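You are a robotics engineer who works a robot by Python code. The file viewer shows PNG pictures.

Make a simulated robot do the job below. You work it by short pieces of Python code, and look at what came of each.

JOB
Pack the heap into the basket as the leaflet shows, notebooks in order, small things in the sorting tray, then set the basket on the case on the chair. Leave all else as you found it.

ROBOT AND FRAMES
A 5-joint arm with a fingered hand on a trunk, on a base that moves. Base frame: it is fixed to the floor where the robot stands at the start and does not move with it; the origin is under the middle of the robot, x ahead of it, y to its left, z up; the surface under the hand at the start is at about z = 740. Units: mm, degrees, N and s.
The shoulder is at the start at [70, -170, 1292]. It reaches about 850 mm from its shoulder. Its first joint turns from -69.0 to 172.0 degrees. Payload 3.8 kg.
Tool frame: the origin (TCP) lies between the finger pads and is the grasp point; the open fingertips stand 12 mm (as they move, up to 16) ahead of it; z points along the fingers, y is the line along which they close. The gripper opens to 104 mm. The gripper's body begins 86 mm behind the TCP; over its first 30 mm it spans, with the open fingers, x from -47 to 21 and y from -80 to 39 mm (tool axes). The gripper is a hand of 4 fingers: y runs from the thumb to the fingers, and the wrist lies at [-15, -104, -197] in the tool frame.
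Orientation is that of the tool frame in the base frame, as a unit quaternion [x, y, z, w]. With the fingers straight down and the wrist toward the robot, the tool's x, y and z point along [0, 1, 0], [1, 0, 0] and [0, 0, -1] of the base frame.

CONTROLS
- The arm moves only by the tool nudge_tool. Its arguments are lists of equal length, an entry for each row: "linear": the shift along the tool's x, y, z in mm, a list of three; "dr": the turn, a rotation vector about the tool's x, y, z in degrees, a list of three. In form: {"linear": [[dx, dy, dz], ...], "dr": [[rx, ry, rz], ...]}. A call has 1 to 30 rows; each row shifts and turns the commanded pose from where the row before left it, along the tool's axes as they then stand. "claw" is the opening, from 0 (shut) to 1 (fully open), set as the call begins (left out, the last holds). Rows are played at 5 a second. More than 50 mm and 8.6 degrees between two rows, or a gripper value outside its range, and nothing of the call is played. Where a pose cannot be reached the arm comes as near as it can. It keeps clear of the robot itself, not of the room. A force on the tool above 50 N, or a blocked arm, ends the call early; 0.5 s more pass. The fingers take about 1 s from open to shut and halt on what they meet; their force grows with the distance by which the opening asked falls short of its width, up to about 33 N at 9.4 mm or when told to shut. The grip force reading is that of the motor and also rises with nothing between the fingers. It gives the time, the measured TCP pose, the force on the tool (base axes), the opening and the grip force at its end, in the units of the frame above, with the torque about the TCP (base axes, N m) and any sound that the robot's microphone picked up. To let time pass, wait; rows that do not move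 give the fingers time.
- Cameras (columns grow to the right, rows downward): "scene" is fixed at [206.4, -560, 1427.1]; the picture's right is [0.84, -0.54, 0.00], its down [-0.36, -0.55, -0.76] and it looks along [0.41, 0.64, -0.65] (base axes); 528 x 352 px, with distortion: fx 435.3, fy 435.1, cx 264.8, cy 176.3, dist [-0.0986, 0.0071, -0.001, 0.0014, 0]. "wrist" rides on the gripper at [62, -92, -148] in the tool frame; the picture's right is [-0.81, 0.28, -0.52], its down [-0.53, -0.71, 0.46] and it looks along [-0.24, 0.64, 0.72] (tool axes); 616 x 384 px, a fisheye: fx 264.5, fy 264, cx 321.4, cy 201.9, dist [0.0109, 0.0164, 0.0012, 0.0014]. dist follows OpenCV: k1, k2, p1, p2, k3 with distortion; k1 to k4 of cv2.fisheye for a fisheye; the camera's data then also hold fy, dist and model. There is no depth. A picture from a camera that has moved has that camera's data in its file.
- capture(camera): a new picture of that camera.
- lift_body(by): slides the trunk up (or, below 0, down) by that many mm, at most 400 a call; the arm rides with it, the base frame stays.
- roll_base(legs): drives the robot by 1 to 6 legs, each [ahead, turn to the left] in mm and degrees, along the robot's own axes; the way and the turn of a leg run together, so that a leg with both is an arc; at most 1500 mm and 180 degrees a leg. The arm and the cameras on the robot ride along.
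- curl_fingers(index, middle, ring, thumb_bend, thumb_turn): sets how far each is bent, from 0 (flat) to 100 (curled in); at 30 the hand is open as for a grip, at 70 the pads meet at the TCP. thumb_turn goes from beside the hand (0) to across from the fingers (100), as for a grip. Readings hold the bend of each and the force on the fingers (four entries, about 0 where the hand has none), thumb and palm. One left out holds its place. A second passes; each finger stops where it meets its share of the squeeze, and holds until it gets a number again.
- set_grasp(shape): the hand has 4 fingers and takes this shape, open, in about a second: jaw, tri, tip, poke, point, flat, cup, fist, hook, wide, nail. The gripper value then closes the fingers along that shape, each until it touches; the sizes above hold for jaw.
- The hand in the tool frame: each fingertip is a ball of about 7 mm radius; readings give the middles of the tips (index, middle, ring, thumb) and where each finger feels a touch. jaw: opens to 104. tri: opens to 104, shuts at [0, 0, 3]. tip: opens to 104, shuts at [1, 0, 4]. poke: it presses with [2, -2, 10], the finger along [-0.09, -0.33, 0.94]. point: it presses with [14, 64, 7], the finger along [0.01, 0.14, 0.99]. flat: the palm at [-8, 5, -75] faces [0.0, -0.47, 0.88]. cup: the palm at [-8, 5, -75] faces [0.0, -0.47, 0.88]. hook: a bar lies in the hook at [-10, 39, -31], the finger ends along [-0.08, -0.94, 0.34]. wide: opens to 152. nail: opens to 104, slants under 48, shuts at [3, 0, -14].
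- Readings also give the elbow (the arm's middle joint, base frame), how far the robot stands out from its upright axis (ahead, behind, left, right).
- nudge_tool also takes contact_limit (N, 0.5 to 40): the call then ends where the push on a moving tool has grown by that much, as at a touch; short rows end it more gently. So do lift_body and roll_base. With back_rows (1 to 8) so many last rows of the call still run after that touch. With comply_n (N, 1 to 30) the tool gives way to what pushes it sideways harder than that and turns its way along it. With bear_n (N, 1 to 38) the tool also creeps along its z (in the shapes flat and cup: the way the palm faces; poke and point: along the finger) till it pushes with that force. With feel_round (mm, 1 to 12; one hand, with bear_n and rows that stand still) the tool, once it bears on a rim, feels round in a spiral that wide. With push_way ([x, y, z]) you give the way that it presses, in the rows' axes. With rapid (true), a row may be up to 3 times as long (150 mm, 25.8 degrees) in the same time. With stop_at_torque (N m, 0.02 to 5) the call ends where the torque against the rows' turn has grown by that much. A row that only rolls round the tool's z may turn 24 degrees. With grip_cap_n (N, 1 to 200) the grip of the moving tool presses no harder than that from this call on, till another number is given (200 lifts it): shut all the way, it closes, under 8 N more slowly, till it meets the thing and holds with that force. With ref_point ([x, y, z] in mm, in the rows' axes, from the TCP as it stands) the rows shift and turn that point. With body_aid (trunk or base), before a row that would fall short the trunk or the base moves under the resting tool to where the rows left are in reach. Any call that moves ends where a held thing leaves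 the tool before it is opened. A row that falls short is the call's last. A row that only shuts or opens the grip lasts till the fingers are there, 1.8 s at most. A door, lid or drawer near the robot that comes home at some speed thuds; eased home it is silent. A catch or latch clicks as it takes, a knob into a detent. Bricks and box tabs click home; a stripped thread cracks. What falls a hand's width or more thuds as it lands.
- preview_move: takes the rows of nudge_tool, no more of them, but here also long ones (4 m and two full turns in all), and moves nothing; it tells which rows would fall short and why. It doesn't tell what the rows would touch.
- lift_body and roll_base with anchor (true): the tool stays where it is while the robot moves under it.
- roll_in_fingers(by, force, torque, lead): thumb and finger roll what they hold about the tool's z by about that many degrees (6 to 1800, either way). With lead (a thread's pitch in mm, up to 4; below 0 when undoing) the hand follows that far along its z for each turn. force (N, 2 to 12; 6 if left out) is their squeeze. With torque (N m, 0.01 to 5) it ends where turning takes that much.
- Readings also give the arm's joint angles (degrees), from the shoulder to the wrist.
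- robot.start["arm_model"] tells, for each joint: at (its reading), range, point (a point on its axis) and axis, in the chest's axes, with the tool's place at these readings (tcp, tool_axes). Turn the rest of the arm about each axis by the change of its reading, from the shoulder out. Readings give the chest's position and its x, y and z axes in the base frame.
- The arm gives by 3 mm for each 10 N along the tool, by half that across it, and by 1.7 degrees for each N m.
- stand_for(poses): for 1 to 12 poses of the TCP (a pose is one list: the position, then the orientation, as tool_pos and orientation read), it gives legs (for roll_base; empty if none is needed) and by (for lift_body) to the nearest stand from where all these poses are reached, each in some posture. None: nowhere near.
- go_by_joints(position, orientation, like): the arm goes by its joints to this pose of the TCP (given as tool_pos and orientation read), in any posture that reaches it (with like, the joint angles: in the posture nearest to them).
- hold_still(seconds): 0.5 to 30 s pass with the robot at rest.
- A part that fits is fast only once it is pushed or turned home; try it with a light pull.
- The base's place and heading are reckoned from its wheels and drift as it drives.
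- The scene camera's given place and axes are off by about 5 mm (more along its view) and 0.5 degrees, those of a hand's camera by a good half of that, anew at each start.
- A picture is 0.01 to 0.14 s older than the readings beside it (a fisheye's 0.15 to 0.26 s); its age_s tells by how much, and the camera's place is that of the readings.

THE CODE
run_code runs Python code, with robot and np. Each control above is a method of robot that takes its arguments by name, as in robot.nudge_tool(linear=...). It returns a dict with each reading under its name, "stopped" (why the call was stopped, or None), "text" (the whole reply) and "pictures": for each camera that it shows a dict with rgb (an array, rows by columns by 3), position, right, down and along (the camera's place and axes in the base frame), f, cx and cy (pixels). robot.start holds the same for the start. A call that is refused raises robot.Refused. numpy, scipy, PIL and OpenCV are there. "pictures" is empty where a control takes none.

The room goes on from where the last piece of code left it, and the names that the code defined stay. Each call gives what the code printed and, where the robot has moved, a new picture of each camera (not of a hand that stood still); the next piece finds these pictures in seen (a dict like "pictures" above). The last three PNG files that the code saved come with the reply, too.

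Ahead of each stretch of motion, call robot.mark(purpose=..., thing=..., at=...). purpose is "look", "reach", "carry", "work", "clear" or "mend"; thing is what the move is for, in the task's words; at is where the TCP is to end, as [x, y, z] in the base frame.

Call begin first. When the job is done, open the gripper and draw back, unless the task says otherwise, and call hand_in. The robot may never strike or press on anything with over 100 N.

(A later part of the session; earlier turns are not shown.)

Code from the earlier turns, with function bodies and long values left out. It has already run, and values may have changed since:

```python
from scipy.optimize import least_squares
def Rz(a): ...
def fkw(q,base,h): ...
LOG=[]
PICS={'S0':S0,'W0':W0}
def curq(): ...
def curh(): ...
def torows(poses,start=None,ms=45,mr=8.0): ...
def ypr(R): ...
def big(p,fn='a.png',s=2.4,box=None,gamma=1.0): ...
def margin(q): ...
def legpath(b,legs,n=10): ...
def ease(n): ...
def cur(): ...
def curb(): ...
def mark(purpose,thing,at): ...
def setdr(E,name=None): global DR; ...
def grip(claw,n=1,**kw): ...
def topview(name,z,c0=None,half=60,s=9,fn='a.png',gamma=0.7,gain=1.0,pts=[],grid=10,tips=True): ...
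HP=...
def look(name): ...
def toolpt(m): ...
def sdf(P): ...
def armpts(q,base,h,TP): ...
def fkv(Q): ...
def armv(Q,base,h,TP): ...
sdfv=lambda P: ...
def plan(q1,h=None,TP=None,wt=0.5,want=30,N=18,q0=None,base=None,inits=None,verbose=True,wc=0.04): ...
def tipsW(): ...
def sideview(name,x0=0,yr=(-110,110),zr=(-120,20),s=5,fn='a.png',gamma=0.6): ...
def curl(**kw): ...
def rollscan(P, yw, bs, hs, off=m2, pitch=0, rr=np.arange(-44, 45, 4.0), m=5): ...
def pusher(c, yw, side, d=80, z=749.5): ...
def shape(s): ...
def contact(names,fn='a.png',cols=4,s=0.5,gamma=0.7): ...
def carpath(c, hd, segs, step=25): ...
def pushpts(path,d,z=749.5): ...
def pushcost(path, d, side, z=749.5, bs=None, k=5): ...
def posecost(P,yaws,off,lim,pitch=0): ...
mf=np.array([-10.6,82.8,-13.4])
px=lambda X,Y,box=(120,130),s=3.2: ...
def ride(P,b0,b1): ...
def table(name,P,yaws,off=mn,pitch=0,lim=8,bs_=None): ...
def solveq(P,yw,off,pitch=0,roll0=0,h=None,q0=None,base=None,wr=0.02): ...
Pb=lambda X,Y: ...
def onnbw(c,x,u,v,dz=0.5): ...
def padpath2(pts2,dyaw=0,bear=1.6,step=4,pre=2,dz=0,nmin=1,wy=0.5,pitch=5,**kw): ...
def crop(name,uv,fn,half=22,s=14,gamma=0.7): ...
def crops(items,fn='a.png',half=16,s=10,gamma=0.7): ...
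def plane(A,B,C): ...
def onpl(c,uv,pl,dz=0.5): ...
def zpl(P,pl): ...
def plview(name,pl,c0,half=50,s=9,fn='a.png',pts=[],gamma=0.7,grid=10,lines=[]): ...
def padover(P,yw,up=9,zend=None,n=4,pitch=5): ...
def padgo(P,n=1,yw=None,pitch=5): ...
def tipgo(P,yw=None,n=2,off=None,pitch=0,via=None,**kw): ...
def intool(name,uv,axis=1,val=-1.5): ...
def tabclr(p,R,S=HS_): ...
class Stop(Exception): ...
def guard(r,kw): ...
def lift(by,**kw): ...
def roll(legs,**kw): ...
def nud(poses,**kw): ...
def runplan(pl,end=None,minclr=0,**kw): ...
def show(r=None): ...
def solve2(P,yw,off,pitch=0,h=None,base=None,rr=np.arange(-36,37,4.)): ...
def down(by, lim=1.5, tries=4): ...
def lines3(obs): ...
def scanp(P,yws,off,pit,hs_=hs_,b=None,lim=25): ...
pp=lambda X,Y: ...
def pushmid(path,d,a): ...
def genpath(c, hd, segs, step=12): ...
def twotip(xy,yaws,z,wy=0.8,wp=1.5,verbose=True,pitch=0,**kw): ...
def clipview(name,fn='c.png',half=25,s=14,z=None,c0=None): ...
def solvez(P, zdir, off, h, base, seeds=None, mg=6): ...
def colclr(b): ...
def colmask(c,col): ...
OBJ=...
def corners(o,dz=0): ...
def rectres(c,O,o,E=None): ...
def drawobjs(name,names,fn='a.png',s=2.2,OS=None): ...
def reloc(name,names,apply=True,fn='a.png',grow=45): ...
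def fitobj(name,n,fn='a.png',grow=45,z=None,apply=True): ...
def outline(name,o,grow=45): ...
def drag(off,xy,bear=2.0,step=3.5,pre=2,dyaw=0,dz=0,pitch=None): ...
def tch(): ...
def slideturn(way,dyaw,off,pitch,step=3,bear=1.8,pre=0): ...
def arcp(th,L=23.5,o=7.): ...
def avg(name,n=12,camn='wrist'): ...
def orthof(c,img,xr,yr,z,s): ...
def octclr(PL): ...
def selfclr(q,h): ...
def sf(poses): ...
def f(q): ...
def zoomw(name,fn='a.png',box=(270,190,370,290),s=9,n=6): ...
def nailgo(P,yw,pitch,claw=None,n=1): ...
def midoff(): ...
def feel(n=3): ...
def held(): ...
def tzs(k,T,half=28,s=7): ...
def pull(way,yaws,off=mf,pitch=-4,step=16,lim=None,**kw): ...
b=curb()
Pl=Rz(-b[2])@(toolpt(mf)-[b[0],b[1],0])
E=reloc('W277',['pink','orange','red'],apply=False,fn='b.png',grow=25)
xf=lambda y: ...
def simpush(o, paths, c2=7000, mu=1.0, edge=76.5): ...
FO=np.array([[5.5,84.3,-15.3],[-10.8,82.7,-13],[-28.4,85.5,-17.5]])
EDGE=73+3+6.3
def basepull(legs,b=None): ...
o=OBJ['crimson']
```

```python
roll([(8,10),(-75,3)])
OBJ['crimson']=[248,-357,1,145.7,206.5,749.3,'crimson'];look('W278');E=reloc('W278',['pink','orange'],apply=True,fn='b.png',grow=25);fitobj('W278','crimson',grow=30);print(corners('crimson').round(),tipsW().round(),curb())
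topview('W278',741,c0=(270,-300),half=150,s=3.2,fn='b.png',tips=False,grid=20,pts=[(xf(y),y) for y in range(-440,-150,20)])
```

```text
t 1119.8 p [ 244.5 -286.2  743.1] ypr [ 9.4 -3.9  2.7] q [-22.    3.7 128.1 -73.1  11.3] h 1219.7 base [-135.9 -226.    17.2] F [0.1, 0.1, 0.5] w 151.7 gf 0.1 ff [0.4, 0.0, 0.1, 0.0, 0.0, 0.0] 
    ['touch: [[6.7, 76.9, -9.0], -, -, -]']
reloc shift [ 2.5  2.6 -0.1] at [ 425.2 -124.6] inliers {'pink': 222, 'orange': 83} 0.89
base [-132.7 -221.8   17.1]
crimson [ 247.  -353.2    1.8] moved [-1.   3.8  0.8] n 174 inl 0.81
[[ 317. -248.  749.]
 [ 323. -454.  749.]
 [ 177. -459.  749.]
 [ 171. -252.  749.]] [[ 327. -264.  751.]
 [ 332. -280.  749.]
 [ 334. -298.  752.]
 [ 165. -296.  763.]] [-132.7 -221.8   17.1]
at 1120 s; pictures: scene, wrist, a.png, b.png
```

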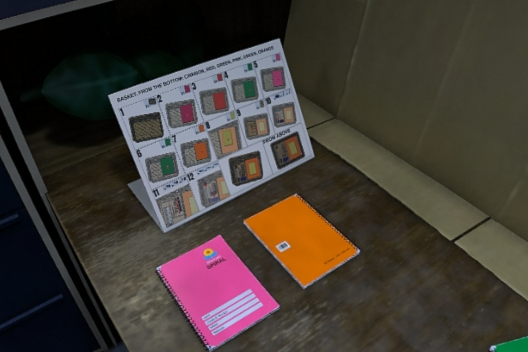

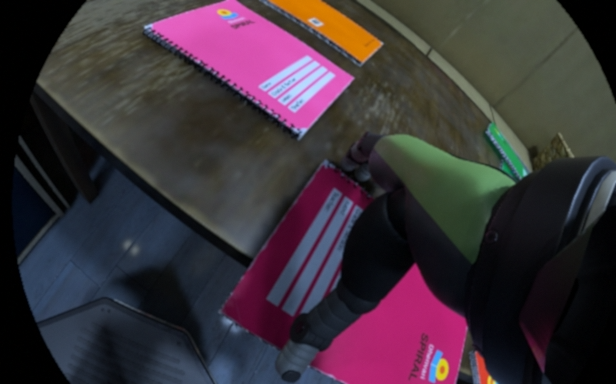

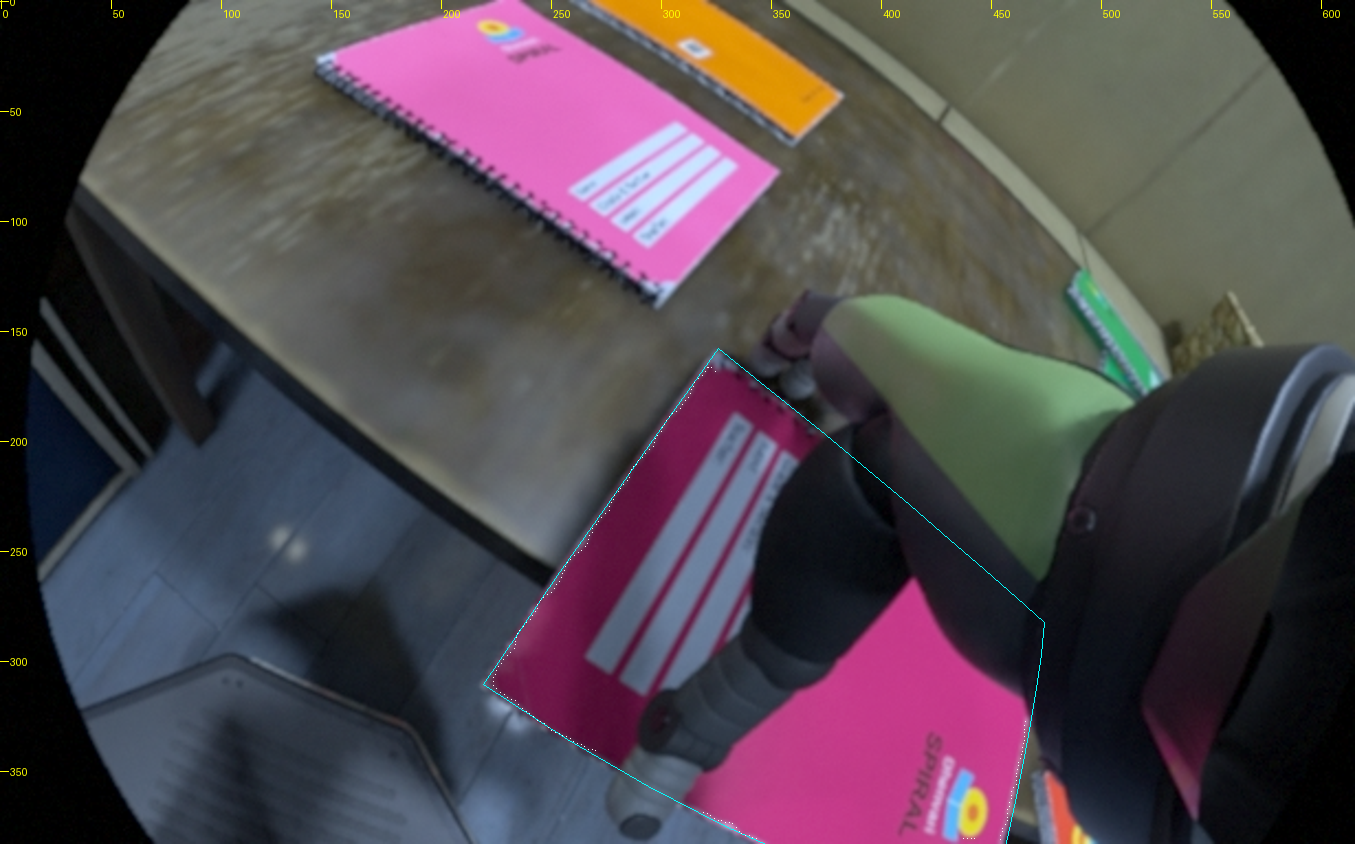

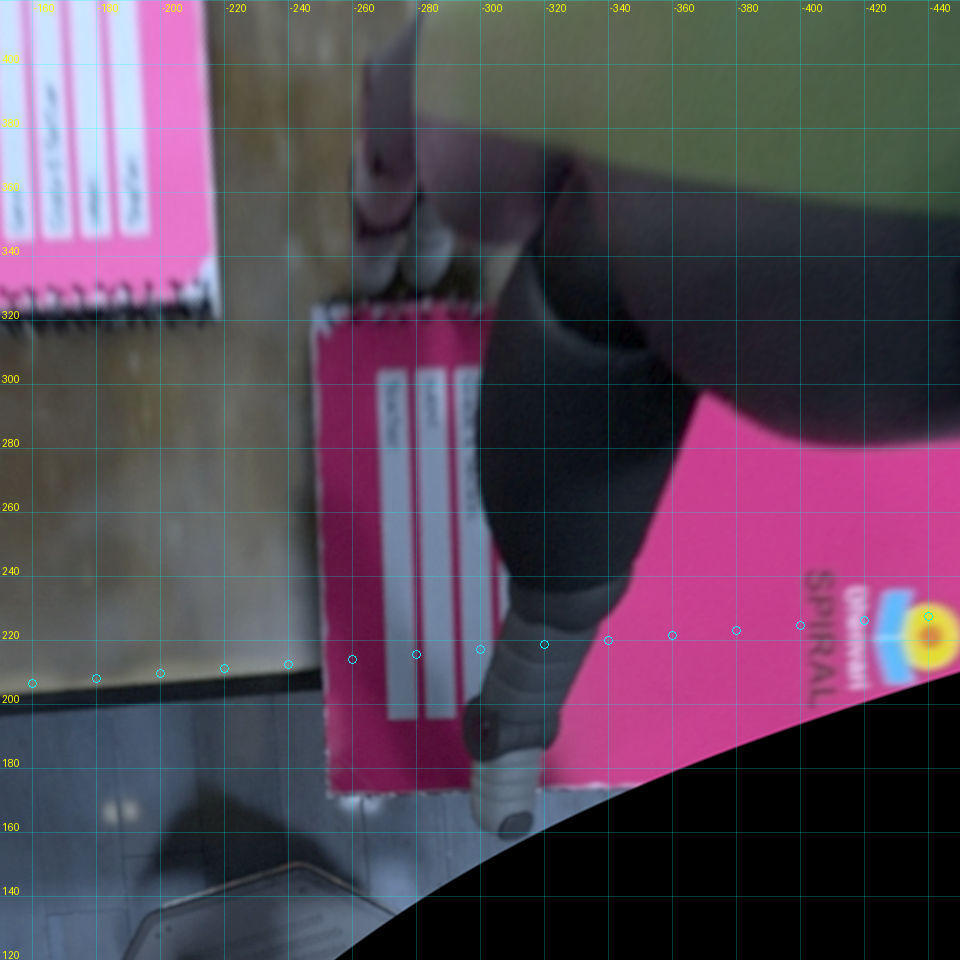

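```python
for r in LOG:
    if r.get('shape')=='tri': print(r['clock'],r['gripper_width'],r['fingertips']);
def nbpt(n,a,b,z=None):
    o=OBJ[n];return np.r_[o[:2],0]+Rz(o[2])@[a,b,0]+[0,0,o[5]-4.2 if z is None else z]
PP=nbpt('crimson',-73+21,0);print(PP)
def pinchq(P,nyaw,gam,h,base,off=np.array([0,0,3.]),q0=(-15,3,60,70,5)):
    # tool x as near as can be to the notebook's long edge
    ax=Rz(nyaw)@[0,1.,0];fw=Rz(nyaw)@[1.,0,0]
    def f(q):
        p,R=fkw(q,base,h);return np.r_[(p+R@off-P),57*(R[:,0]-ax)*[0.5,0.5,1],(np.degrees(np.arctan2(R[:,2]@fw,-R[2,2]))-gam)*1.0]
    r=least_squares(f,q0);q=r.x;p,R=fkw(q,base,h)
    return q,p,R,np.degrees(np.arcsin(R[2,0])),np.degrees(np.arcsin(-R[:,0]@fw))
b=curb()
for l in [(-30,-6),(-30,-9),(-30,-12),(-30,-15)]:
    bb=legpath(b,[l])[-1]
    for gam in (65,75,85):
        for h in (1150,1220,1290):
            q,p,R,tilt,skew=pinchq(PP,1.8,gam,h,bb);print(bb.round(),gam,h,q.round(),'tilt %.1f skew %.1f'%(tilt,skew),'elbow',armv(q[None],np.zeros(3),h,HP)[1][0,[0,2]].round().tolist())
```

```text
88.0 99.4 [[7.8, 57.9, 2.8], [-9.6, 52.7, 3.7], [-25.0, -6.8, -54.9], [0.8, -58.2, 1.9]]
91.3 35.4 [[8.0, 24.9, 4.5], [-9.5, 25.0, 4.1], [-25.0, -6.8, -54.9], [0.2, -26.1, 2.8]]
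92.4 35.4 [[8.0, 24.9, 4.5], [-9.5, 25.0, 4.1], [-25.0, -6.8, -54.9], [0.2, -26.1, 2.8]]
92.9 35.4 [[8.0, 24.9, 4.5], [-9.5, 25.0, 4.1], [-25.0, -6.8, -54.9], [0.2, -26.1, 2.8]]
93.6 31.1 [[8.1, 22.8, 3.7], [-8.2, 21.8, 4.4], [-24.9, -6.9, -55.7], [-0.3, -21.7, 3.3]]
94.7 29.7 [[8.8, 20.8, 4.1], [-8.7, 20.5, 4.0], [-24.9, -6.6, -54.5], [-0.3, -21.7, 3.3]]
95.2 29.7 [[8.8, 20.8, 4.1], [-8.7, 20.5, 4.0], [-24.9, -6.6, -54.5], [-0.3, -21.7, 3.3]]
97.1 3.6 [[10.3, 8.4, 3.9], [-6.8, 8.7, 4.4], [-24.9, -6.5, -61.5], [1.2, -10.9, 1.9]]
98.1 3.2 [[10.3, 8.4, 3.9], [-6.8, 8.7, 4.4], [-24.3, -4.8, -64.9], [1.1, -11.3, 2.9]]
99.1 3.2 [[10.3, 8.4, 3.9], [-6.8, 8.7, 4.4], [-24.6, -3.3, -64.6], [1.1, -11.3, 2.9]]
100.5 4.3 [[6.1, 10.2, 3.9], [-10.1, 6.1, 2.8], [-24.6, -3.3, -64.6], [4.0, -10.9, 2.9]]
103.3 2.6 [[8.5, 4.1, 2.4], [-4.1, 11.2, 4.6], [-24.6, -3.3, -64.6], [-6.9, -8.1, 2.1]]
103.8 2.7 [[8.2, 7.6, 4.3], [-6.2, 10.1, 5.2], [-24.6, -3.3, -64.6], [-2.3, -10.1, 2.3]]
104.3 2.7 [[10.1, 6.5, 2.8], [-6.2, 10.1, 5.2], [-24.6, -3.3, -64.6], [-1.3, -10.8, 1.3]]
107.3 4.1 [[9.2, 9.0, 3.4], [-10.5, 7.3, 3.1], [-24.6, -3.3, -64.6], [0.5, -9.9, 3.0]]
107.8 4.1 [[9.2, 9.0, 3.4], [-9.8, 8.3, 4.1], [-24.6, -3.3, -64.6], [0.5, -9.9, 3.0]]
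109.4 3.5 [[9.1, 8.3, 3.7], [-9.8, 8.3, 4.1], [-24.6, -3.3, -64.6], [-0.7, -11.5, 3.6]]
111.3 3.5 [[9.1, 8.3, 3.7], [-9.8, 8.3, 4.1], [-24.6, -3.3, -64.6], [-0.7, -11.5, 3.6]]
111.8 3.5 [[9.1, 8.3, 3.7], [-9.8, 8.3, 4.1], [-24.6, -3.3, -64.6], [-0.7, -11.5, 3.6]]
112.9 3.3 [[11.1, 7.4, 2.7], [-9.0, 8.8, 3.8], [-24.6, -3.3, -64.6], [-1.6, -10.0, 3.2]]
114.4 3.2 [[12.3, 4.7, 3.1], [-11.0, 8.5, 3.0], [-24.6, -3.3, -64.6], [-0.7, -11.9, 2.6]]
116.2 29.2 [[9.7, 22.2, 4.1], [-9.4, 22.7, 4.7], [-25.4, -7.1, -56.0], [0.4, -23.3, 3.6]]
117.5 29.2 [[9.7, 22.2, 4.1], [-9.4, 22.7, 4.7], [-25.4, -7.1, -56.0], [0.4, -23.3, 3.6]]
118.0 29.2 [[9.7, 22.2, 4.1], [-9.4, 22.7, 4.7], [-25.4, -7.1, -56.0], [0.4, -23.3, 3.6]]
[ 195.  -354.8  745.1]
[-162. -229.   11.] 65 1150 [-41.  18. 102.  46.  11.] tilt -2.4 skew 24.0 elbow [[113.0, -263.0, 722.0], [-120.0, -272.0, 886.0]]
[-162. -229.   11.] 65 1220 [-35.  10.  87.  52.   7.] tilt -1.4 skew 16.6 elbow [[104.0, -235.0, 731.0], [-99.0, -227.0, 930.0]]
[-162. -229.   11.] 65 1290 [-26.   6.  64.  65.   5.] tilt -0.9 skew 13.0 elbow [[102.0, -222.0, 733.0], [-50.0, -205.0, 973.0]]
[-162. -229.   11.] 75 1150 [-37.  14.  94.  59.   9.] tilt -3.2 skew 21.3 elbow [[116.0, -254.0, 688.0], [-104.0, -251.0, 869.0]]
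[-162. -229.   11.] 75 1220 [-30.   8.  75.  68.   5.] tilt -2.0 skew 15.5 elbow [[109.0, -232.0, 693.0], [-71.0, -217.0, 914.0]]
[-162. -229.   11.] 75 1290 [-17.   5.  45.  85.   4.] tilt -1.4 skew 12.3 elbow [[107.0, -219.0, 694.0], [1.0, -200.0, 958.0]]
[-162. -229.   11.] 85 1150 [-32.  11.  84.  72.   6.] tilt -4.0 skew 18.8 elbow [[125.0, -246.0, 655.0], [-81.0, -234.0, 851.0]]
[-162. -229.   11.] 85 1220 [-23.   7.  61.  85.   4.] tilt -2.6 skew 14.2 elbow [[120.0, -228.0, 657.0], [-32.0, -209.0, 897.0]]
[-162. -229.   11.] 85 1290 [  1.   4.   7. 112.   3.] tilt -1.9 skew 10.5 elbow [[114.0, -214.0, 668.0], [105.0, -194.0, 952.0]]
[-162. -228.    8.] 65 1150 [-41.  11. 106.  39.   6.] tilt -1.7 skew 14.8 elbow [[115.0, -222.0, 730.0], [-128.0, -231.0, 879.0]]
[-162. -228.    8.] 65 1220 [-35.   6.  88.  49.   4.] tilt -0.9 skew 10.4 elbow [[112.0, -206.0, 733.0], [-99.0, -202.0, 926.0]]
[-162. -228.    8.] 65 1290 [-25.   3.  65.  63.   3.] tilt -0.6 skew 8.4 elbow [[111.0, -198.0, 734.0], [-48.0, -190.0, 971.0]]
[-162. -228.    8.] 75 1150 [-37.   8.  96.  54.   5.] tilt -2.1 skew 13.1 elbow [[119.0, -217.0, 693.0], [-109.0, -217.0, 864.0]]
[-162. -228.    8.] 75 1220 [-29.   5.  76.  66.   3.] tilt -1.3 skew 9.7 elbow [[117.0, -204.0, 695.0], [-70.0, -196.0, 910.0]]
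[-162. -228.    8.] 75 1290 [-16.   3.  46.  83.   2.] tilt -0.9 skew 7.9 elbow [[116.0, -197.0, 695.0], [2.0, -186.0, 957.0]]
[-162. -228.    8.] 85 1150 [-32.   6.  86.  69.   3.] tilt -2.5 skew 11.5 elbow [[130.0, -212.0, 657.0], [-82.0, -207.0, 847.0]]
[-162. -228.    8.] 85 1220 [-22.   4.  62.  83.   2.] tilt -1.7 skew 8.9 elbow [[128.0, -202.0, 658.0], [-30.0, -192.0, 895.0]]
[-162. -228.    8.] 85 1290 [  1.   2.   9. 110.   1.] tilt -1.3 skew 6.9 elbow [[124.0, -194.0, 667.0], [104.0, -183.0, 951.0]]
[-162. -228.    5.] 65 1150 [-41.   2. 108.  35.   1.] tilt -0.6 skew 4.8 elbow [[119.0, -179.0, 735.0], [-130.0, -181.0, 874.0]]
[-162. -228.    5.] 65 1220 [-34.   1.  89.  47.   1.] tilt -0.3 skew 4.1 elbow [[119.0, -176.0, 735.0], [-96.0, -176.0, 922.0]]
[-162. -228.    5.] 65 1290 [-25.   1.  65.  61.   0.] tilt -0.3 skew 3.7 elbow [[119.0, -175.0, 735.0], [-44.0, -173.0, 969.0]]
[-162. -228.    5.] 75 1150 [-37.   1.  97.  51.   1.] tilt -0.8 skew 4.4 elbow [[124.0, -178.0, 696.0], [-109.0, -178.0, 860.0]]
[-162. -228.    5.] 75 1220 [-29.   1.  77.  64.   0.] tilt -0.5 skew 3.9 elbow [[124.0, -176.0, 696.0], [-67.0, -174.0, 908.0]]
[-162. -228.    5.] 75 1290 [-16.   1.  46.  82.   0.] tilt -0.4 skew 3.5 elbow [[124.0, -175.0, 696.0], [6.0, -173.0, 955.0]]
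[-162. -228.    5.] 85 1150 [-31.   1.  86.  67.   0.] tilt -0.9 skew 4.0 elbow [[136.0, -177.0, 659.0], [-80.0, -176.0, 844.0]]
[-162. -228.    5.] 85 1220 [-21.   1.  62.  81.  -0.] tilt -0.7 skew 3.6 elbow [[136.0, -175.0, 659.0], [-26.0, -173.0, 893.0]]
[-162. -228.    5.] 85 1290 [  1.   0.  11. 108.  -0.] tilt -0.7 skew 3.2 elbow [[132.0, -174.0, 667.0], [104.0, -172.0, 951.0]]
[-162. -227.    2.] 65 1150 [-40.  -7. 107.  35.  -5.] tilt 0.7 skew -5.0 elbow [[126.0, -136.0, 734.0], [-123.0, -129.0, 872.0]]
[-162. -227.    2.] 65 1220 [-33.  -3.  89.  47.  -3.] tilt 0.2 skew -2.2 elbow [[126.0, -146.0, 735.0], [-90.0, -149.0, 920.0]]
[-162. -227.    2.] 65 1290 [-24.  -2.  65.  61.  -2.] tilt 0.1 skew -0.9 elbow [[126.0, -151.0, 735.0], [-39.0, -157.0, 967.0]]
[-162. -227.    2.] 75 1150 [-36.  -5.  97.  51.  -4.] tilt 0.7 skew -4.2 elbow [[131.0, -139.0, 695.0], [-103.0, -138.0, 858.0]]
[-162. -227.    2.] 75 1220 [-28.  -3.  76.  64.  -2.] tilt 0.3 skew -1.9 elbow [[131.0, -147.0, 696.0], [-61.0, -152.0, 906.0]]
[-162. -227.    2.] 75 1290 [-15.  -2.  46.  81.  -2.] tilt 0.1 skew -0.8 elbow [[131.0, -152.0, 696.0], [12.0, -159.0, 954.0]]
[-162. -227.    2.] 85 1150 [-30.  -4.  86.  67.  -3.] tilt 0.8 skew -3.4 elbow [[143.0, -142.0, 658.0], [-74.0, -145.0, 842.0]]
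[-162. -227.    2.] 85 1220 [-20.  -2.  61.  81.  -2.] tilt 0.3 skew -1.7 elbow [[143.0, -148.0, 658.0], [-20.0, -155.0, 892.0]]
[-162. -227.    2.] 85 1290 [  1.  -1.  11. 107.  -2.] tilt -0.1 skew -0.5 elbow [[140.0, -153.0, 668.0], [108.0, -160.0, 952.0]]
at 1120 s; pictures: none, as the robot has not moved
```

```python
mark('reach','crimson notebook',PP)
lift(1295-curh());roll([(-28,-12)]);shape('tri')
look('W279');E=reloc('W279',['pink','orange','crimson','red'],apply=True,fn='a.png',grow=25);fitobj('W279','crimson',grow=25,fn=None)
PP=nbpt('crimson',-73+21,-1);q,p,R,tilt,skew=pinchq(PP,OBJ['crimson'][2],72,curh(),curb());print(q,tilt,skew,ypr(R))
```

```text
t 1121.8 p [ 247.6 -284.6  816.3] ypr [ 9.3 -4.1  2.7] q [-22.    3.7 128.  -73.   11.3] h 1294.0 base [-132.6 -221.6   17.1] F [0.0, 0.5, -0.5] w 151.7 gf 0.1 ff [0.0, 0.0, 0.0, 0.0, 0.0, 0.0] 
t 1123.1 p [ 198.5 -364.3  816.1] ypr [-2.4 -3.9  2.7] q [-22.1   3.7 128.  -73.   11.3] h 1295.3 base [-159.4 -228.7    5.4] F [1.0, 0.1, -0.8] w 151.7 gf 0.0 ff [0.0, 0.0, 0.1, 0.1, 0.1, 0.0] 
t 1124.0 p [ 198.  -364.2  816.3] ypr [-2.4 -3.9  2.7] q [-22.1   3.8 128.  -73.   11.3] h 1295.4 base [-159.2 -227.3    5.5] F [-0.4, -0.2, -0.2] w 96.7 gf 0.1 ff [0.0, 0.1, 0.1, 0.0, 0.0, 0.0] 
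reloc shift [ 0.1 -3.9 -0.1] at [ 327.5 -247.7] inliers {'pink': 132, 'orange': 82, 'crimson': 190, 'red': 83} 0.83
base [-159.1 -230.4    5.4]
crimson [ 247.  -354.1    1.9] moved [-0.  -0.9  0.1] n 190 inl 0.77
[-18.1   0.6  50.1  77.    0.2] -0.38271877174950497 3.771095495049147 [ 6.8 72.  -1.2]
at 1125 s; pictures: scene, wrist, a.png
```

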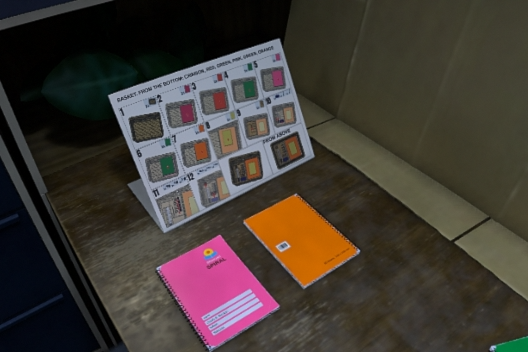

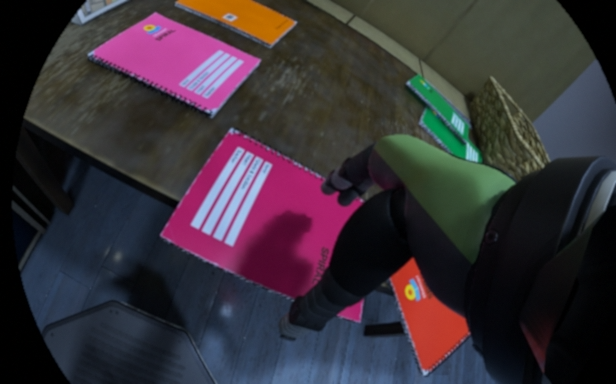

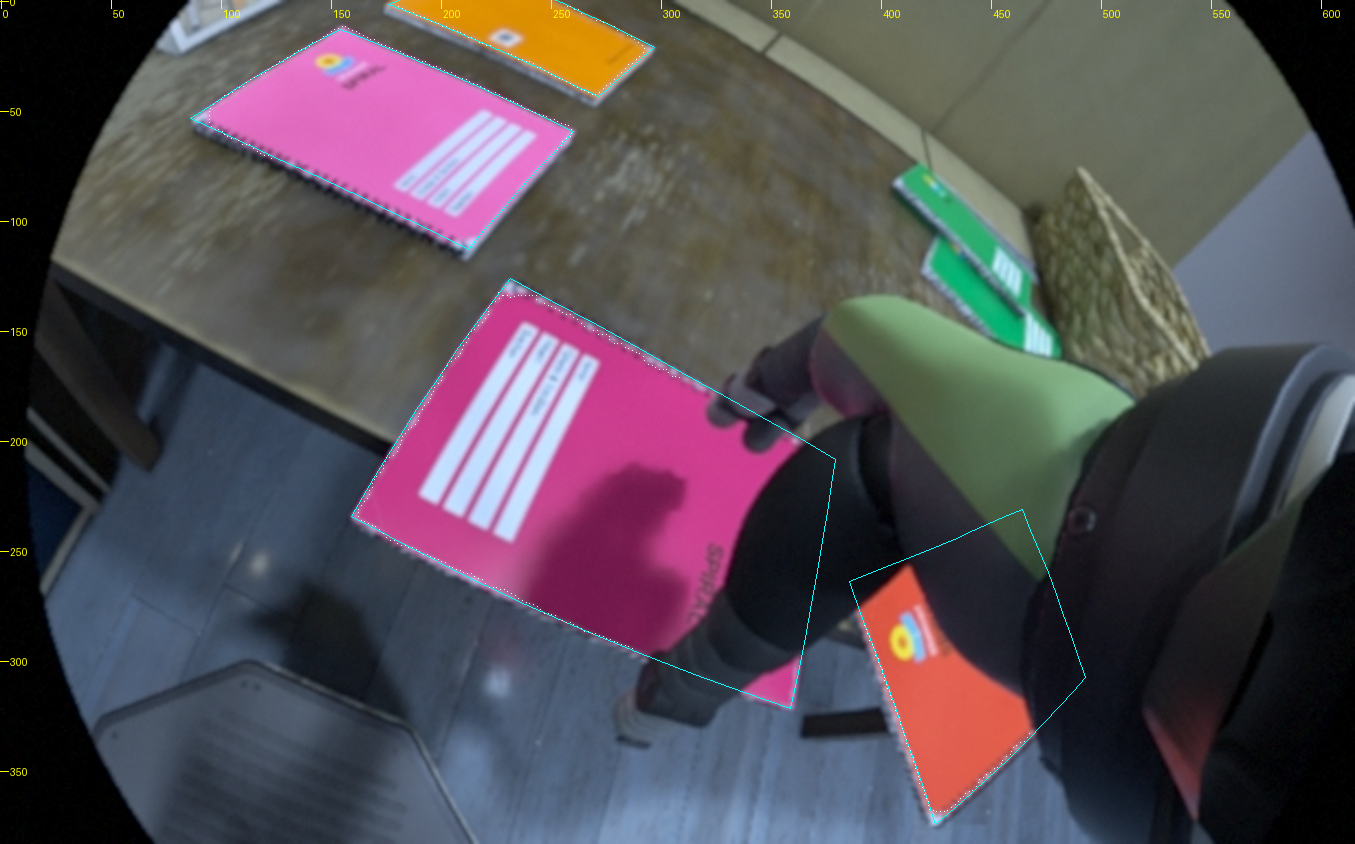

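```python
def ptrack(pts,gams,nyaw,off=np.array([0,0,3.]),h=None,base=None,q0=None,q2min=None,wsk=0.15,tilts=None,verbose=False):
    first=q0 is None;h=curh() if h is None else h;base=curb() if base is None else base;q=curq() if first else np.array(q0,float)
    a=fkw(q,base,h);s_=cur();o=s_[0]-a[0] if first else np.zeros(3);e0=s_[1]@a[1].T if first else np.eye(3)
    fw=Rz(nyaw)@[1.,0,0];ps=[];Q=[];tilts=np.zeros(len(pts)) if tilts is None else np.broadcast_to(tilts,len(pts))
    for P,g,tl_ in zip(pts,gams,tilts):
        def f(x):
            p,R=fkw(x,base,h);R=e0@R
            return np.r_[(p+o+R@off-P)*2,57*R[2,0]-tl_,57*wsk*(R[:,0]@fw),np.degrees(np.arctan2(R[:,2]@fw,-R[2,2]))-g,0 if q2min is None else 6*max(0,q2min-x[1]),3*max(0,3-margin(x)),(x-q)*0.02]
        q=least_squares(f,q).x;p,R=fkw(q,base,h);R=e0@R;ps.append((p+o,R));Q.append(q)
        if verbose: print('  q',q.round(1),'err',round(np.linalg.norm(p+o+R@off-P),1),'gam',round(np.degrees(np.arctan2(R[:,2]@fw,-R[2,2])),1),'tilt',round(np.degrees(np.arcsin(R[2,0])),1),'skew',round(np.degrees(np.arcsin(-R[:,0]@fw)),1))
    return ps,np.array(Q)
def pv(ps):
    L,D=torows(ps);tx=robot.preview_move(linear=L[:30],dr=D[:30])['text'].split('\n')[0];print(len(L),'rows:',tx);return 'short' not in tx
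def pinchpath(n,depth=21,lat=0,gam=72,N=12,q2min=1.8):
    o=OBJ[n];fw=Rz(o[2])@[1.,0,0];PP=nbpt(n,-73+depth,lat);P0=toolpt([0,0,3]);R0=cur()[1];g0=np.degrees(np.arctan2(R0[:,2]@fw,-R0[2,2]));t=np.array(ease(N))
    pts=P0+(PP-P0)*t[:,None];pts[:,2]=P0[2]+(PP[2]-P0[2])*t**1.3;pts-=np.outer(np.sin(np.pi*t)*6,fw)
    ps,Q=ptrack(pts,g0+(gam-g0)*t,o[2],q2min=q2min,verbose=True);E_=nbpt(n,-73,0)
    for p,R in ps:
        T=np.array([p+R@m for m in ([0,-58,2],[0,-62,-25],[8,58,3])])-E_;print([(round(a@fw),round(a[2])) for a in T],end=' ')
    print();return ps
ps=pinchpath('crimson',lat=-4);pv(ps)
```

```text
q [-24.1   3.2 128.2 -68.1   5. ] err 0.0 gam -0.8 tilt 0.0 skew 0.8
  q [-28.4   3.4 127.7 -57.5   4.5] err 0.0 gam 5.0 tilt 0.0 skew 1.8
  q [-33.    3.6 125.5 -43.3   4. ] err 0.0 gam 12.3 tilt 0.1 skew 2.8
  q [-36.4   3.7 121.7 -28.8   3.6] err 0.0 gam 19.6 tilt 0.1 skew 3.7
  q [-38.5   3.6 116.4 -14.2   3.2] err 0.0 gam 26.8 tilt 0.0 skew 4.4
  q [-39.    3.4 109.8   0.3   2.8] err 0.0 gam 34.1 tilt 0.0 skew 4.7
  q [-38.1   3.  102.   14.5   2.4] err 0.0 gam 41.4 tilt 0.0 skew 4.9
  q [-35.7   2.5  92.8  28.6   2. ] err 0.0 gam 48.7 tilt -0.0 skew 4.8
  q [-32.1   2.   82.2  42.8   1.6] err 0.0 gam 56.0 tilt -0.0 skew 4.6
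  q [-26.9   1.7  69.7  57.3   2. ] err 0.2 gam 63.1 tilt 0.5 skew 4.6
  q [-21.5   1.5  57.5  69.7   2.5] err 0.4 gam 68.8 tilt 1.1 skew 4.7
  q [-18.1   1.4  50.1  76.5   2.8] err 0.5 gam 71.6 tilt 1.4 skew 4.8
[(-35, 70), (-39, 97), (81, 67)] [(-37, 61), (-43, 88), (79, 70)] [(-37, 49), (-47, 74), (76, 72)] [(-37, 36), (-50, 60), (72, 74)] [(-35, 23), (-51, 45), (68, 74)] [(-32, 9), (-51, 29), (63, 74)] [(-28, -4), (-48, 14), (59, 72)] [(-22, -17), (-45, -2), (54, 70)] [(-15, -29), (-40, -17), (49, 67)] [(-8, -41), (-34, -33), (45, 62)] [(-1, -50), (-28, -44), (41, 58)] [(2, -55), (-25, -50), (39, 55)] 
12 rows: would fall short: row 12 (row 12: the arm would meet the robot's body; short by 3.0 mm and 3.0 degrees; another posture of the arm reaches the last pose; with body_aid the robot looks for a place from which the rows are in reach)
at 1127 s; pictures: scene, wrist
```

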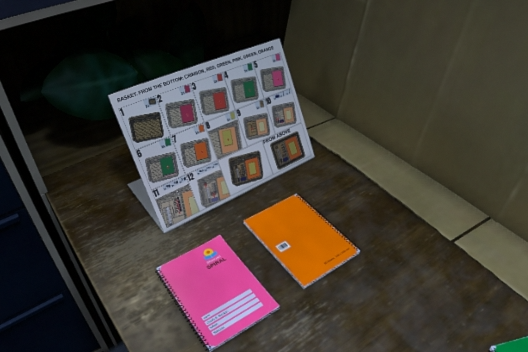

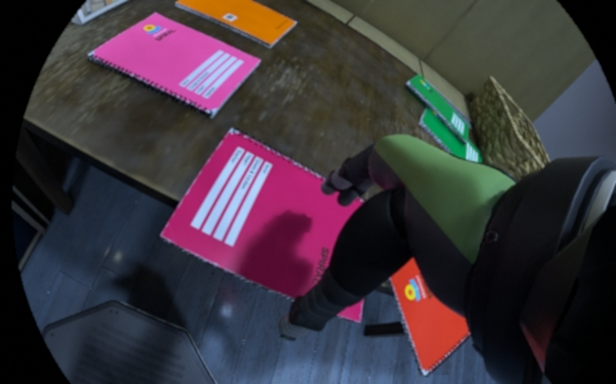

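```python
import io,contextlib
for gam,lat,q2 in ((68,0,None),(68,-2,1.0),(70,-2,1.0),(72,-25,None)):
    with contextlib.redirect_stdout(io.StringIO()) as f_: ps=pinchpath('crimson',lat=lat,gam=gam,q2min=q2)
    print(gam,lat,f_.getvalue().split('\n')[-3]);pv(ps)
```

```text
68 0   q [-21.5   0.7  57.6  68.7   0.6] err 0.0 gam 68.0 tilt -0.0 skew 3.9
12 rows: would fall short: row 9, 10, 11, 12 (row 9: the arm would meet the robot's body; short by 4.0 mm and 3.0 degrees; the last pose is in reach with the trunk moved by 50.0 mm; with body_aid the robot looks for a place from which the rows are in reach)
68 -2   q [-21.5   1.   57.6  68.7   1. ] err 0.0 gam 68.0 tilt 0.1 skew 4.1
12 rows: would fall short: row 10, 11, 12 (row 10: the arm would meet the robot's body; short by 5.0 mm and 4.0 degrees; the last pose is in reach with the trunk moved by 50.0 mm; with body_aid the robot looks for a place from which the rows are in reach)
70 -2   q [-19.8   0.9  53.8  72.8   1.1] err 0.1 gam 70.0 tilt 0.1 skew 4.1
12 rows: would fall short: row 10, 11, 12 (row 10: the arm would meet the robot's body; short by 6.0 mm and 5.0 degrees; no clear posture reaches the last pose from here; it does with the base -200.0 mm ahead and 0.0 to the left and the trunk moved by -150.0; with body_aid the robot looks for a place from which the rows are in reach)
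72 -25   q [-17.6   4.1  48.8  77.8   4.1] err 0.0 gam 72.0 tilt -0.1 skew 6.1
12 rows: every row is in reach
at 1130 s; pictures: scene, wrist
```

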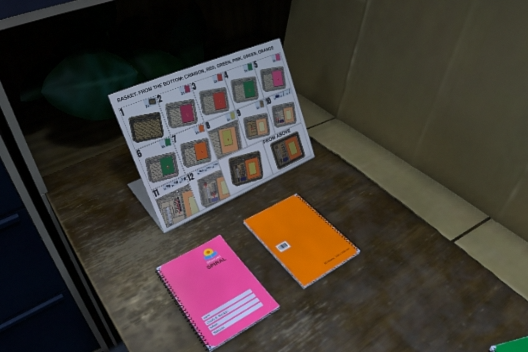

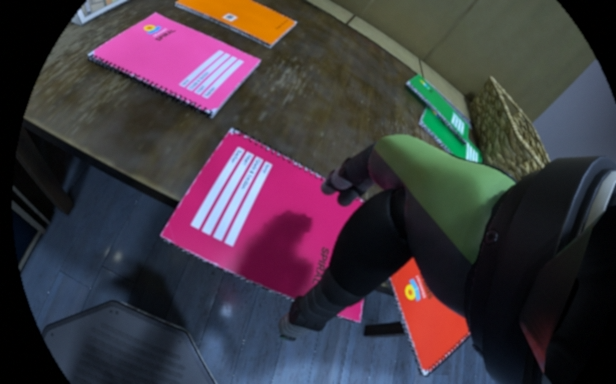

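```python
with contextlib.redirect_stdout(io.StringIO()) as f_: ps=pinchpath('crimson',lat=-6,gam=72,q2min=2.5)
print(f_.getvalue().split('\n')[-3])
if pv(ps):
    nud(ps[:8]);nud(ps[8:],claw=0.4,grip_cap_n=22)
    look('W280');big(PICS['W280'],'a.png',2,gamma=0.6);print(tipsW()-nbpt('crimson',-73,0))
```

```text
q [-18.4   1.8  50.8  75.7   4.1] err 0.9 gam 71.2 tilt 2.2 skew 5.4
12 rows: every row is in reach
t 1133.7 p [ 188.4 -364.8  771.8] ypr [ 6.7 49.1  0.1] q [-35.7   2.6  92.5  29.3   2.1] h 1295.5 base [-158.9 -230.4    5.4] F [0.8, -0.3, -0.2] w 96.7 gf 0.1 ff [0.0, 0.1, 0.0, 0.0, 0.1, 0.0] 
t 1135.1 p [ 191.  -363.4  746.8] ypr [ 0.8 71.   6.4] q [-19.    1.6  52.3  74.9   3.8] h 1295.5 base [-159.3 -230.5    5.4] F [0.0, -0.1, 0.6] w 42.7 gf 0.0 ff [0.1, 0.0, 0.0, 0.0, 0.1, 0.0] 
[[ 28.6   2.9  26.9]
 [ 30.3 -15.6  25.4]
 [-35.4 -39.   13. ]
 [ 10.8  -6.9 -26.7]]
at 1136 s; pictures: scene, wrist, a.png
```

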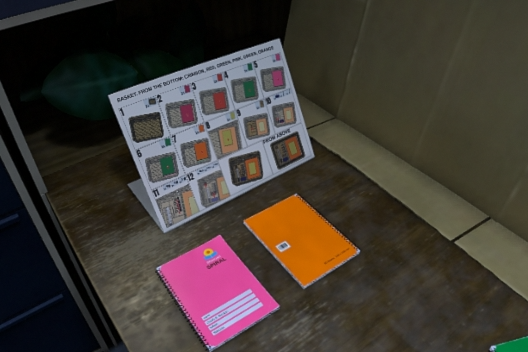

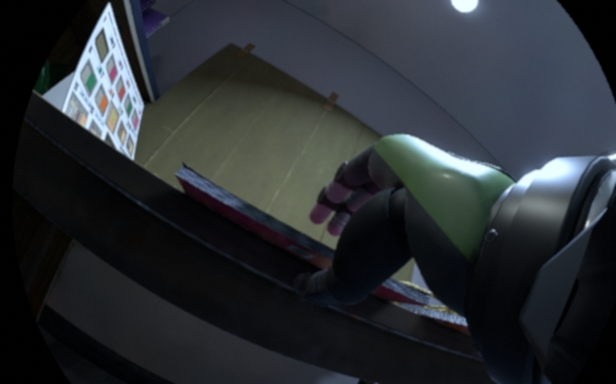

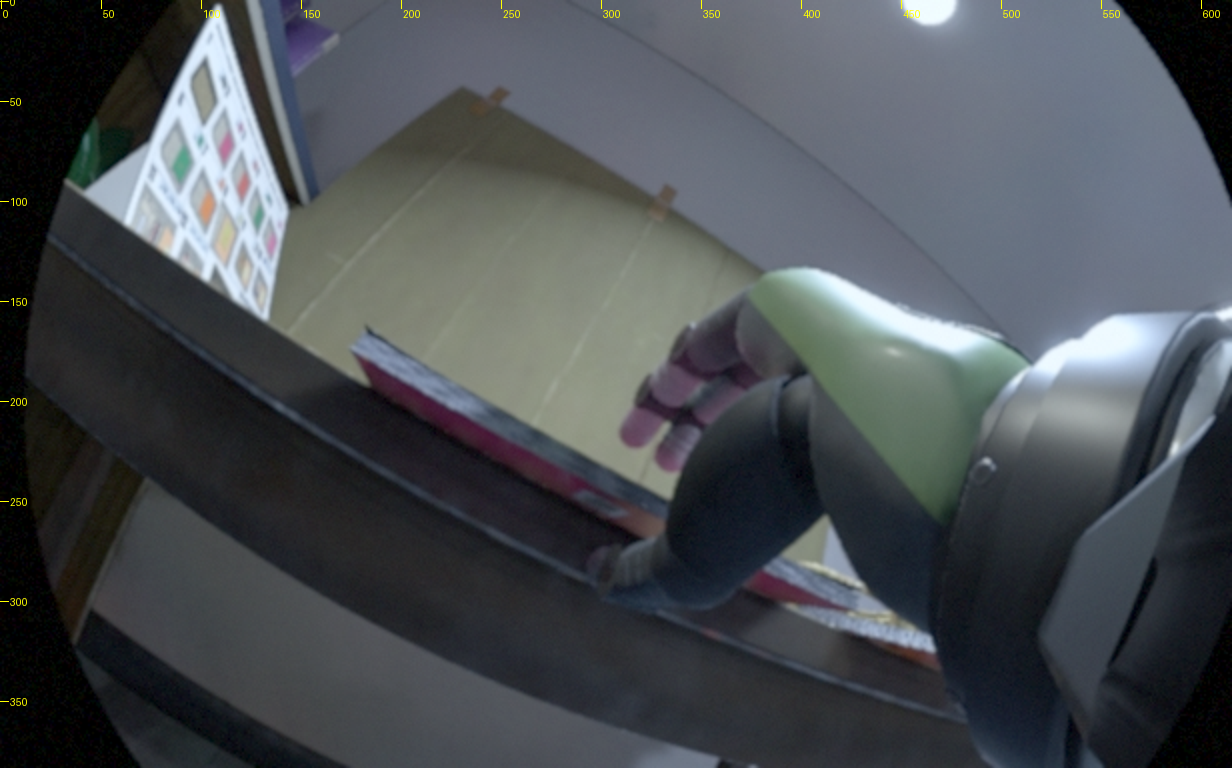

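```python
grip(0,n=4,grip_cap_n=22);tch();print(tipsW()-nbpt('crimson',-73,0))
look('W281');big(PICS['W281'],'a.png',2,gamma=0.6)
```

```text
t 1138.3 p [ 190.6 -364.2  748.6] ypr [ 1.8 71.4  5.8] q [-18.9   1.7  52.   75.4   3.6] h 1295.5 base [-159.4 -230.3    5.4] F [-0.6, 0.8, 1.3] w 2.9 gf 21.4 ff [8.8, 14.8, 0.0, 0.0, 22.4, 0.0] 
    ['mean force: [0.02, 0.06, 0.48]', 'touch: [[7.1, 2.0, 4.9], [-18.1, 4.1, 9.8], -, [-0.9, -7.4, 0.7]]']
tips [8.2, 6.0, 4.4] [-0.2, -11.6, 2.7] bend [70.0, 69.0, 100.0, 68.0, 100.0] ff [8.8, 14.8, 0.0, 0.0, 22.4, 0.0] F [-0.6, 0.8, 1.3] ['touch: [[7.1, 2.0, 4.9], [-18.1, 4.1, 9.8], -, [-0.9, -7.4, 0.7]]'] [[195.6, -355.5, 753.2], [189.5, -364.2, 736.7]]
[[ 21.6   1.    8.1]
 [ 24.9 -21.9   9.4]
 [-41.1 -40.4  16.6]
 [ 15.5  -7.7  -8.4]]
at 1139 s; pictures: scene, wrist, a.png
```

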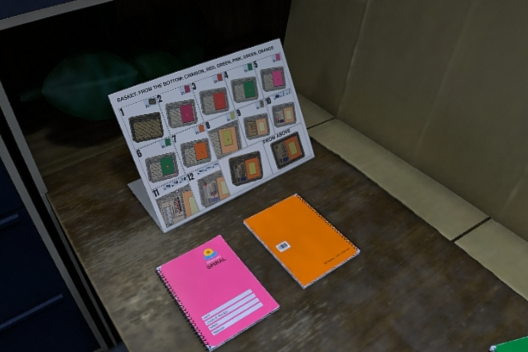

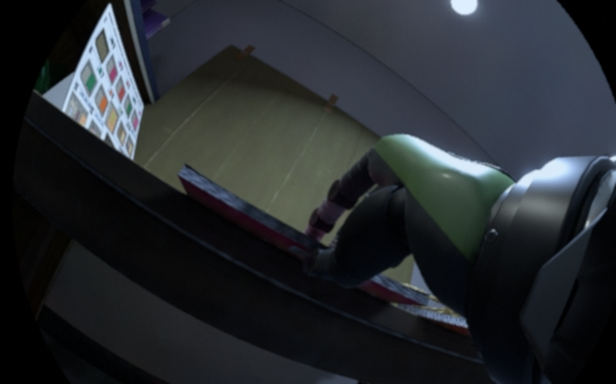

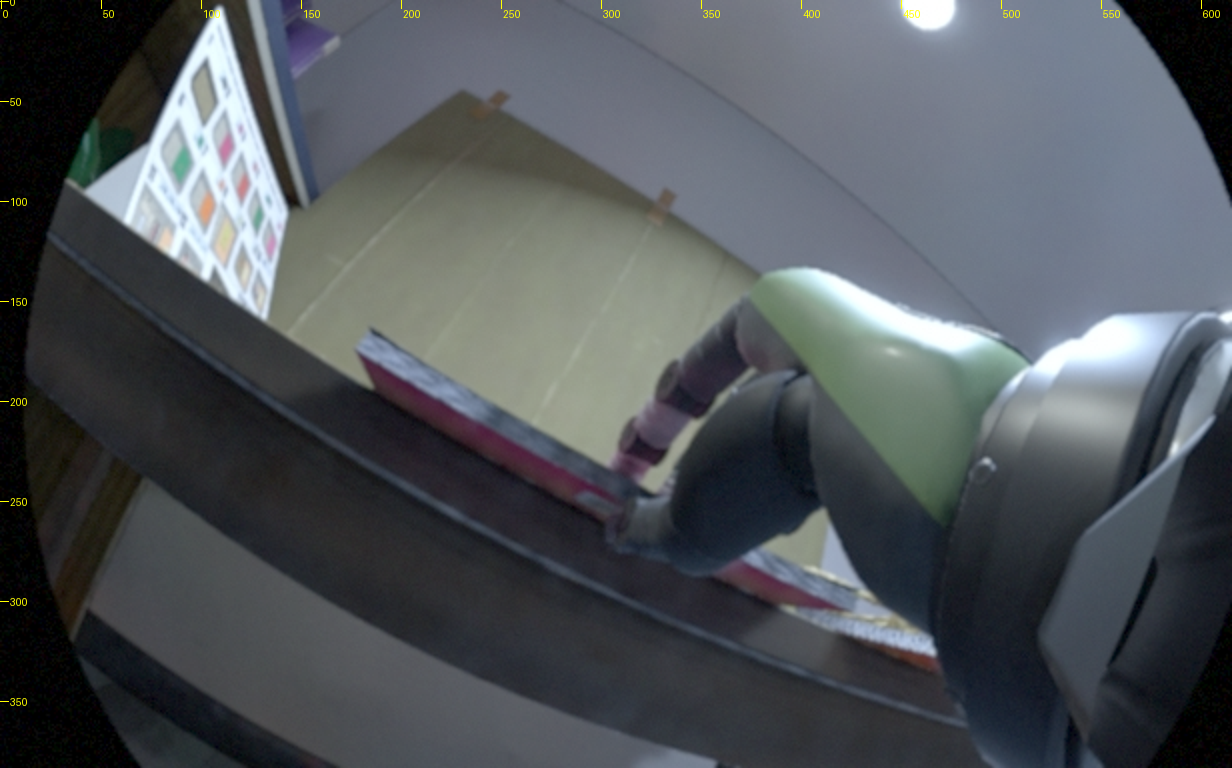

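```python
mark('carry','crimson notebook',(900,-858,860))
def raisearc(n,phi=62,gend=22,N=13,up=25,q2min=2.5):
    o=OBJ[n];fw=Rz(o[2])@[1.,0,0];P0=toolpt([0,0,3]);R0=cur()[1];g0=np.degrees(np.arctan2(R0[:,2]@fw,-R0[2,2]));r=(nbpt(n,73,0)-P0)@fw;t=np.array(ease(N));a=np.radians(phi*t)
    pts=P0+np.outer(r*(1-np.cos(a)),fw)+np.outer(r*np.sin(a)+up*t**4,[0,0,1.])
    return ptrack(pts,g0+(gend-g0)*t**1.25,o[2],q2min=q2min,verbose=False)
ps,Q=raisearc('crimson');print(Q.round()[[0,4,8,-1]])
if pv(ps):
    nud(ps);tch();look('W282');big(PICS['W282'],'a.png',2,gamma=0.7)
```

```text
[[-21.   2.  57.  71.   4.]
 [-34.   3.  90.  38.   2.]
 [-36.   5. 118.  -6.   4.]
 [-24.   5. 132. -48.   5.]]
13 rows: every row is in reach
t 1141.8 p [ 262.9 -360.   884.7] ypr [ 4.5 21.5  0.4] q [-23.9   4.  131.3 -48.8   4.6] h 1295.4 base [-158.9 -230.6    5.4] F [0.1, 0.7, -0.9] w 1.7 gf 22.5 ff [10.5, 10.0, 0.0, 0.0, 20.8, 0.1] 
    ['touch: [[9.4, 2.6, 2.6], [-9.9, 1.7, 4.5], -, [0.0, -5.0, 2.9]]']
tips [8.9, 7.4, 3.6] [0.3, -10.4, 2.8] bend [70.0, 70.0, 100.0, 68.0, 100.0] ff [10.5, 10.0, 0.0, 0.0, 20.8, 0.1] F [0.1, 0.7, -0.9] ['touch: [[9.4, 2.6, 2.6], [-9.9, 1.7, 4.5], -, [0.0, -5.0, 2.9]]'] [[270.4, -350.4, 884.1], [254.3, -360.3, 878.3]]
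at 1142 s; pictures: scene, wrist, a.png
```

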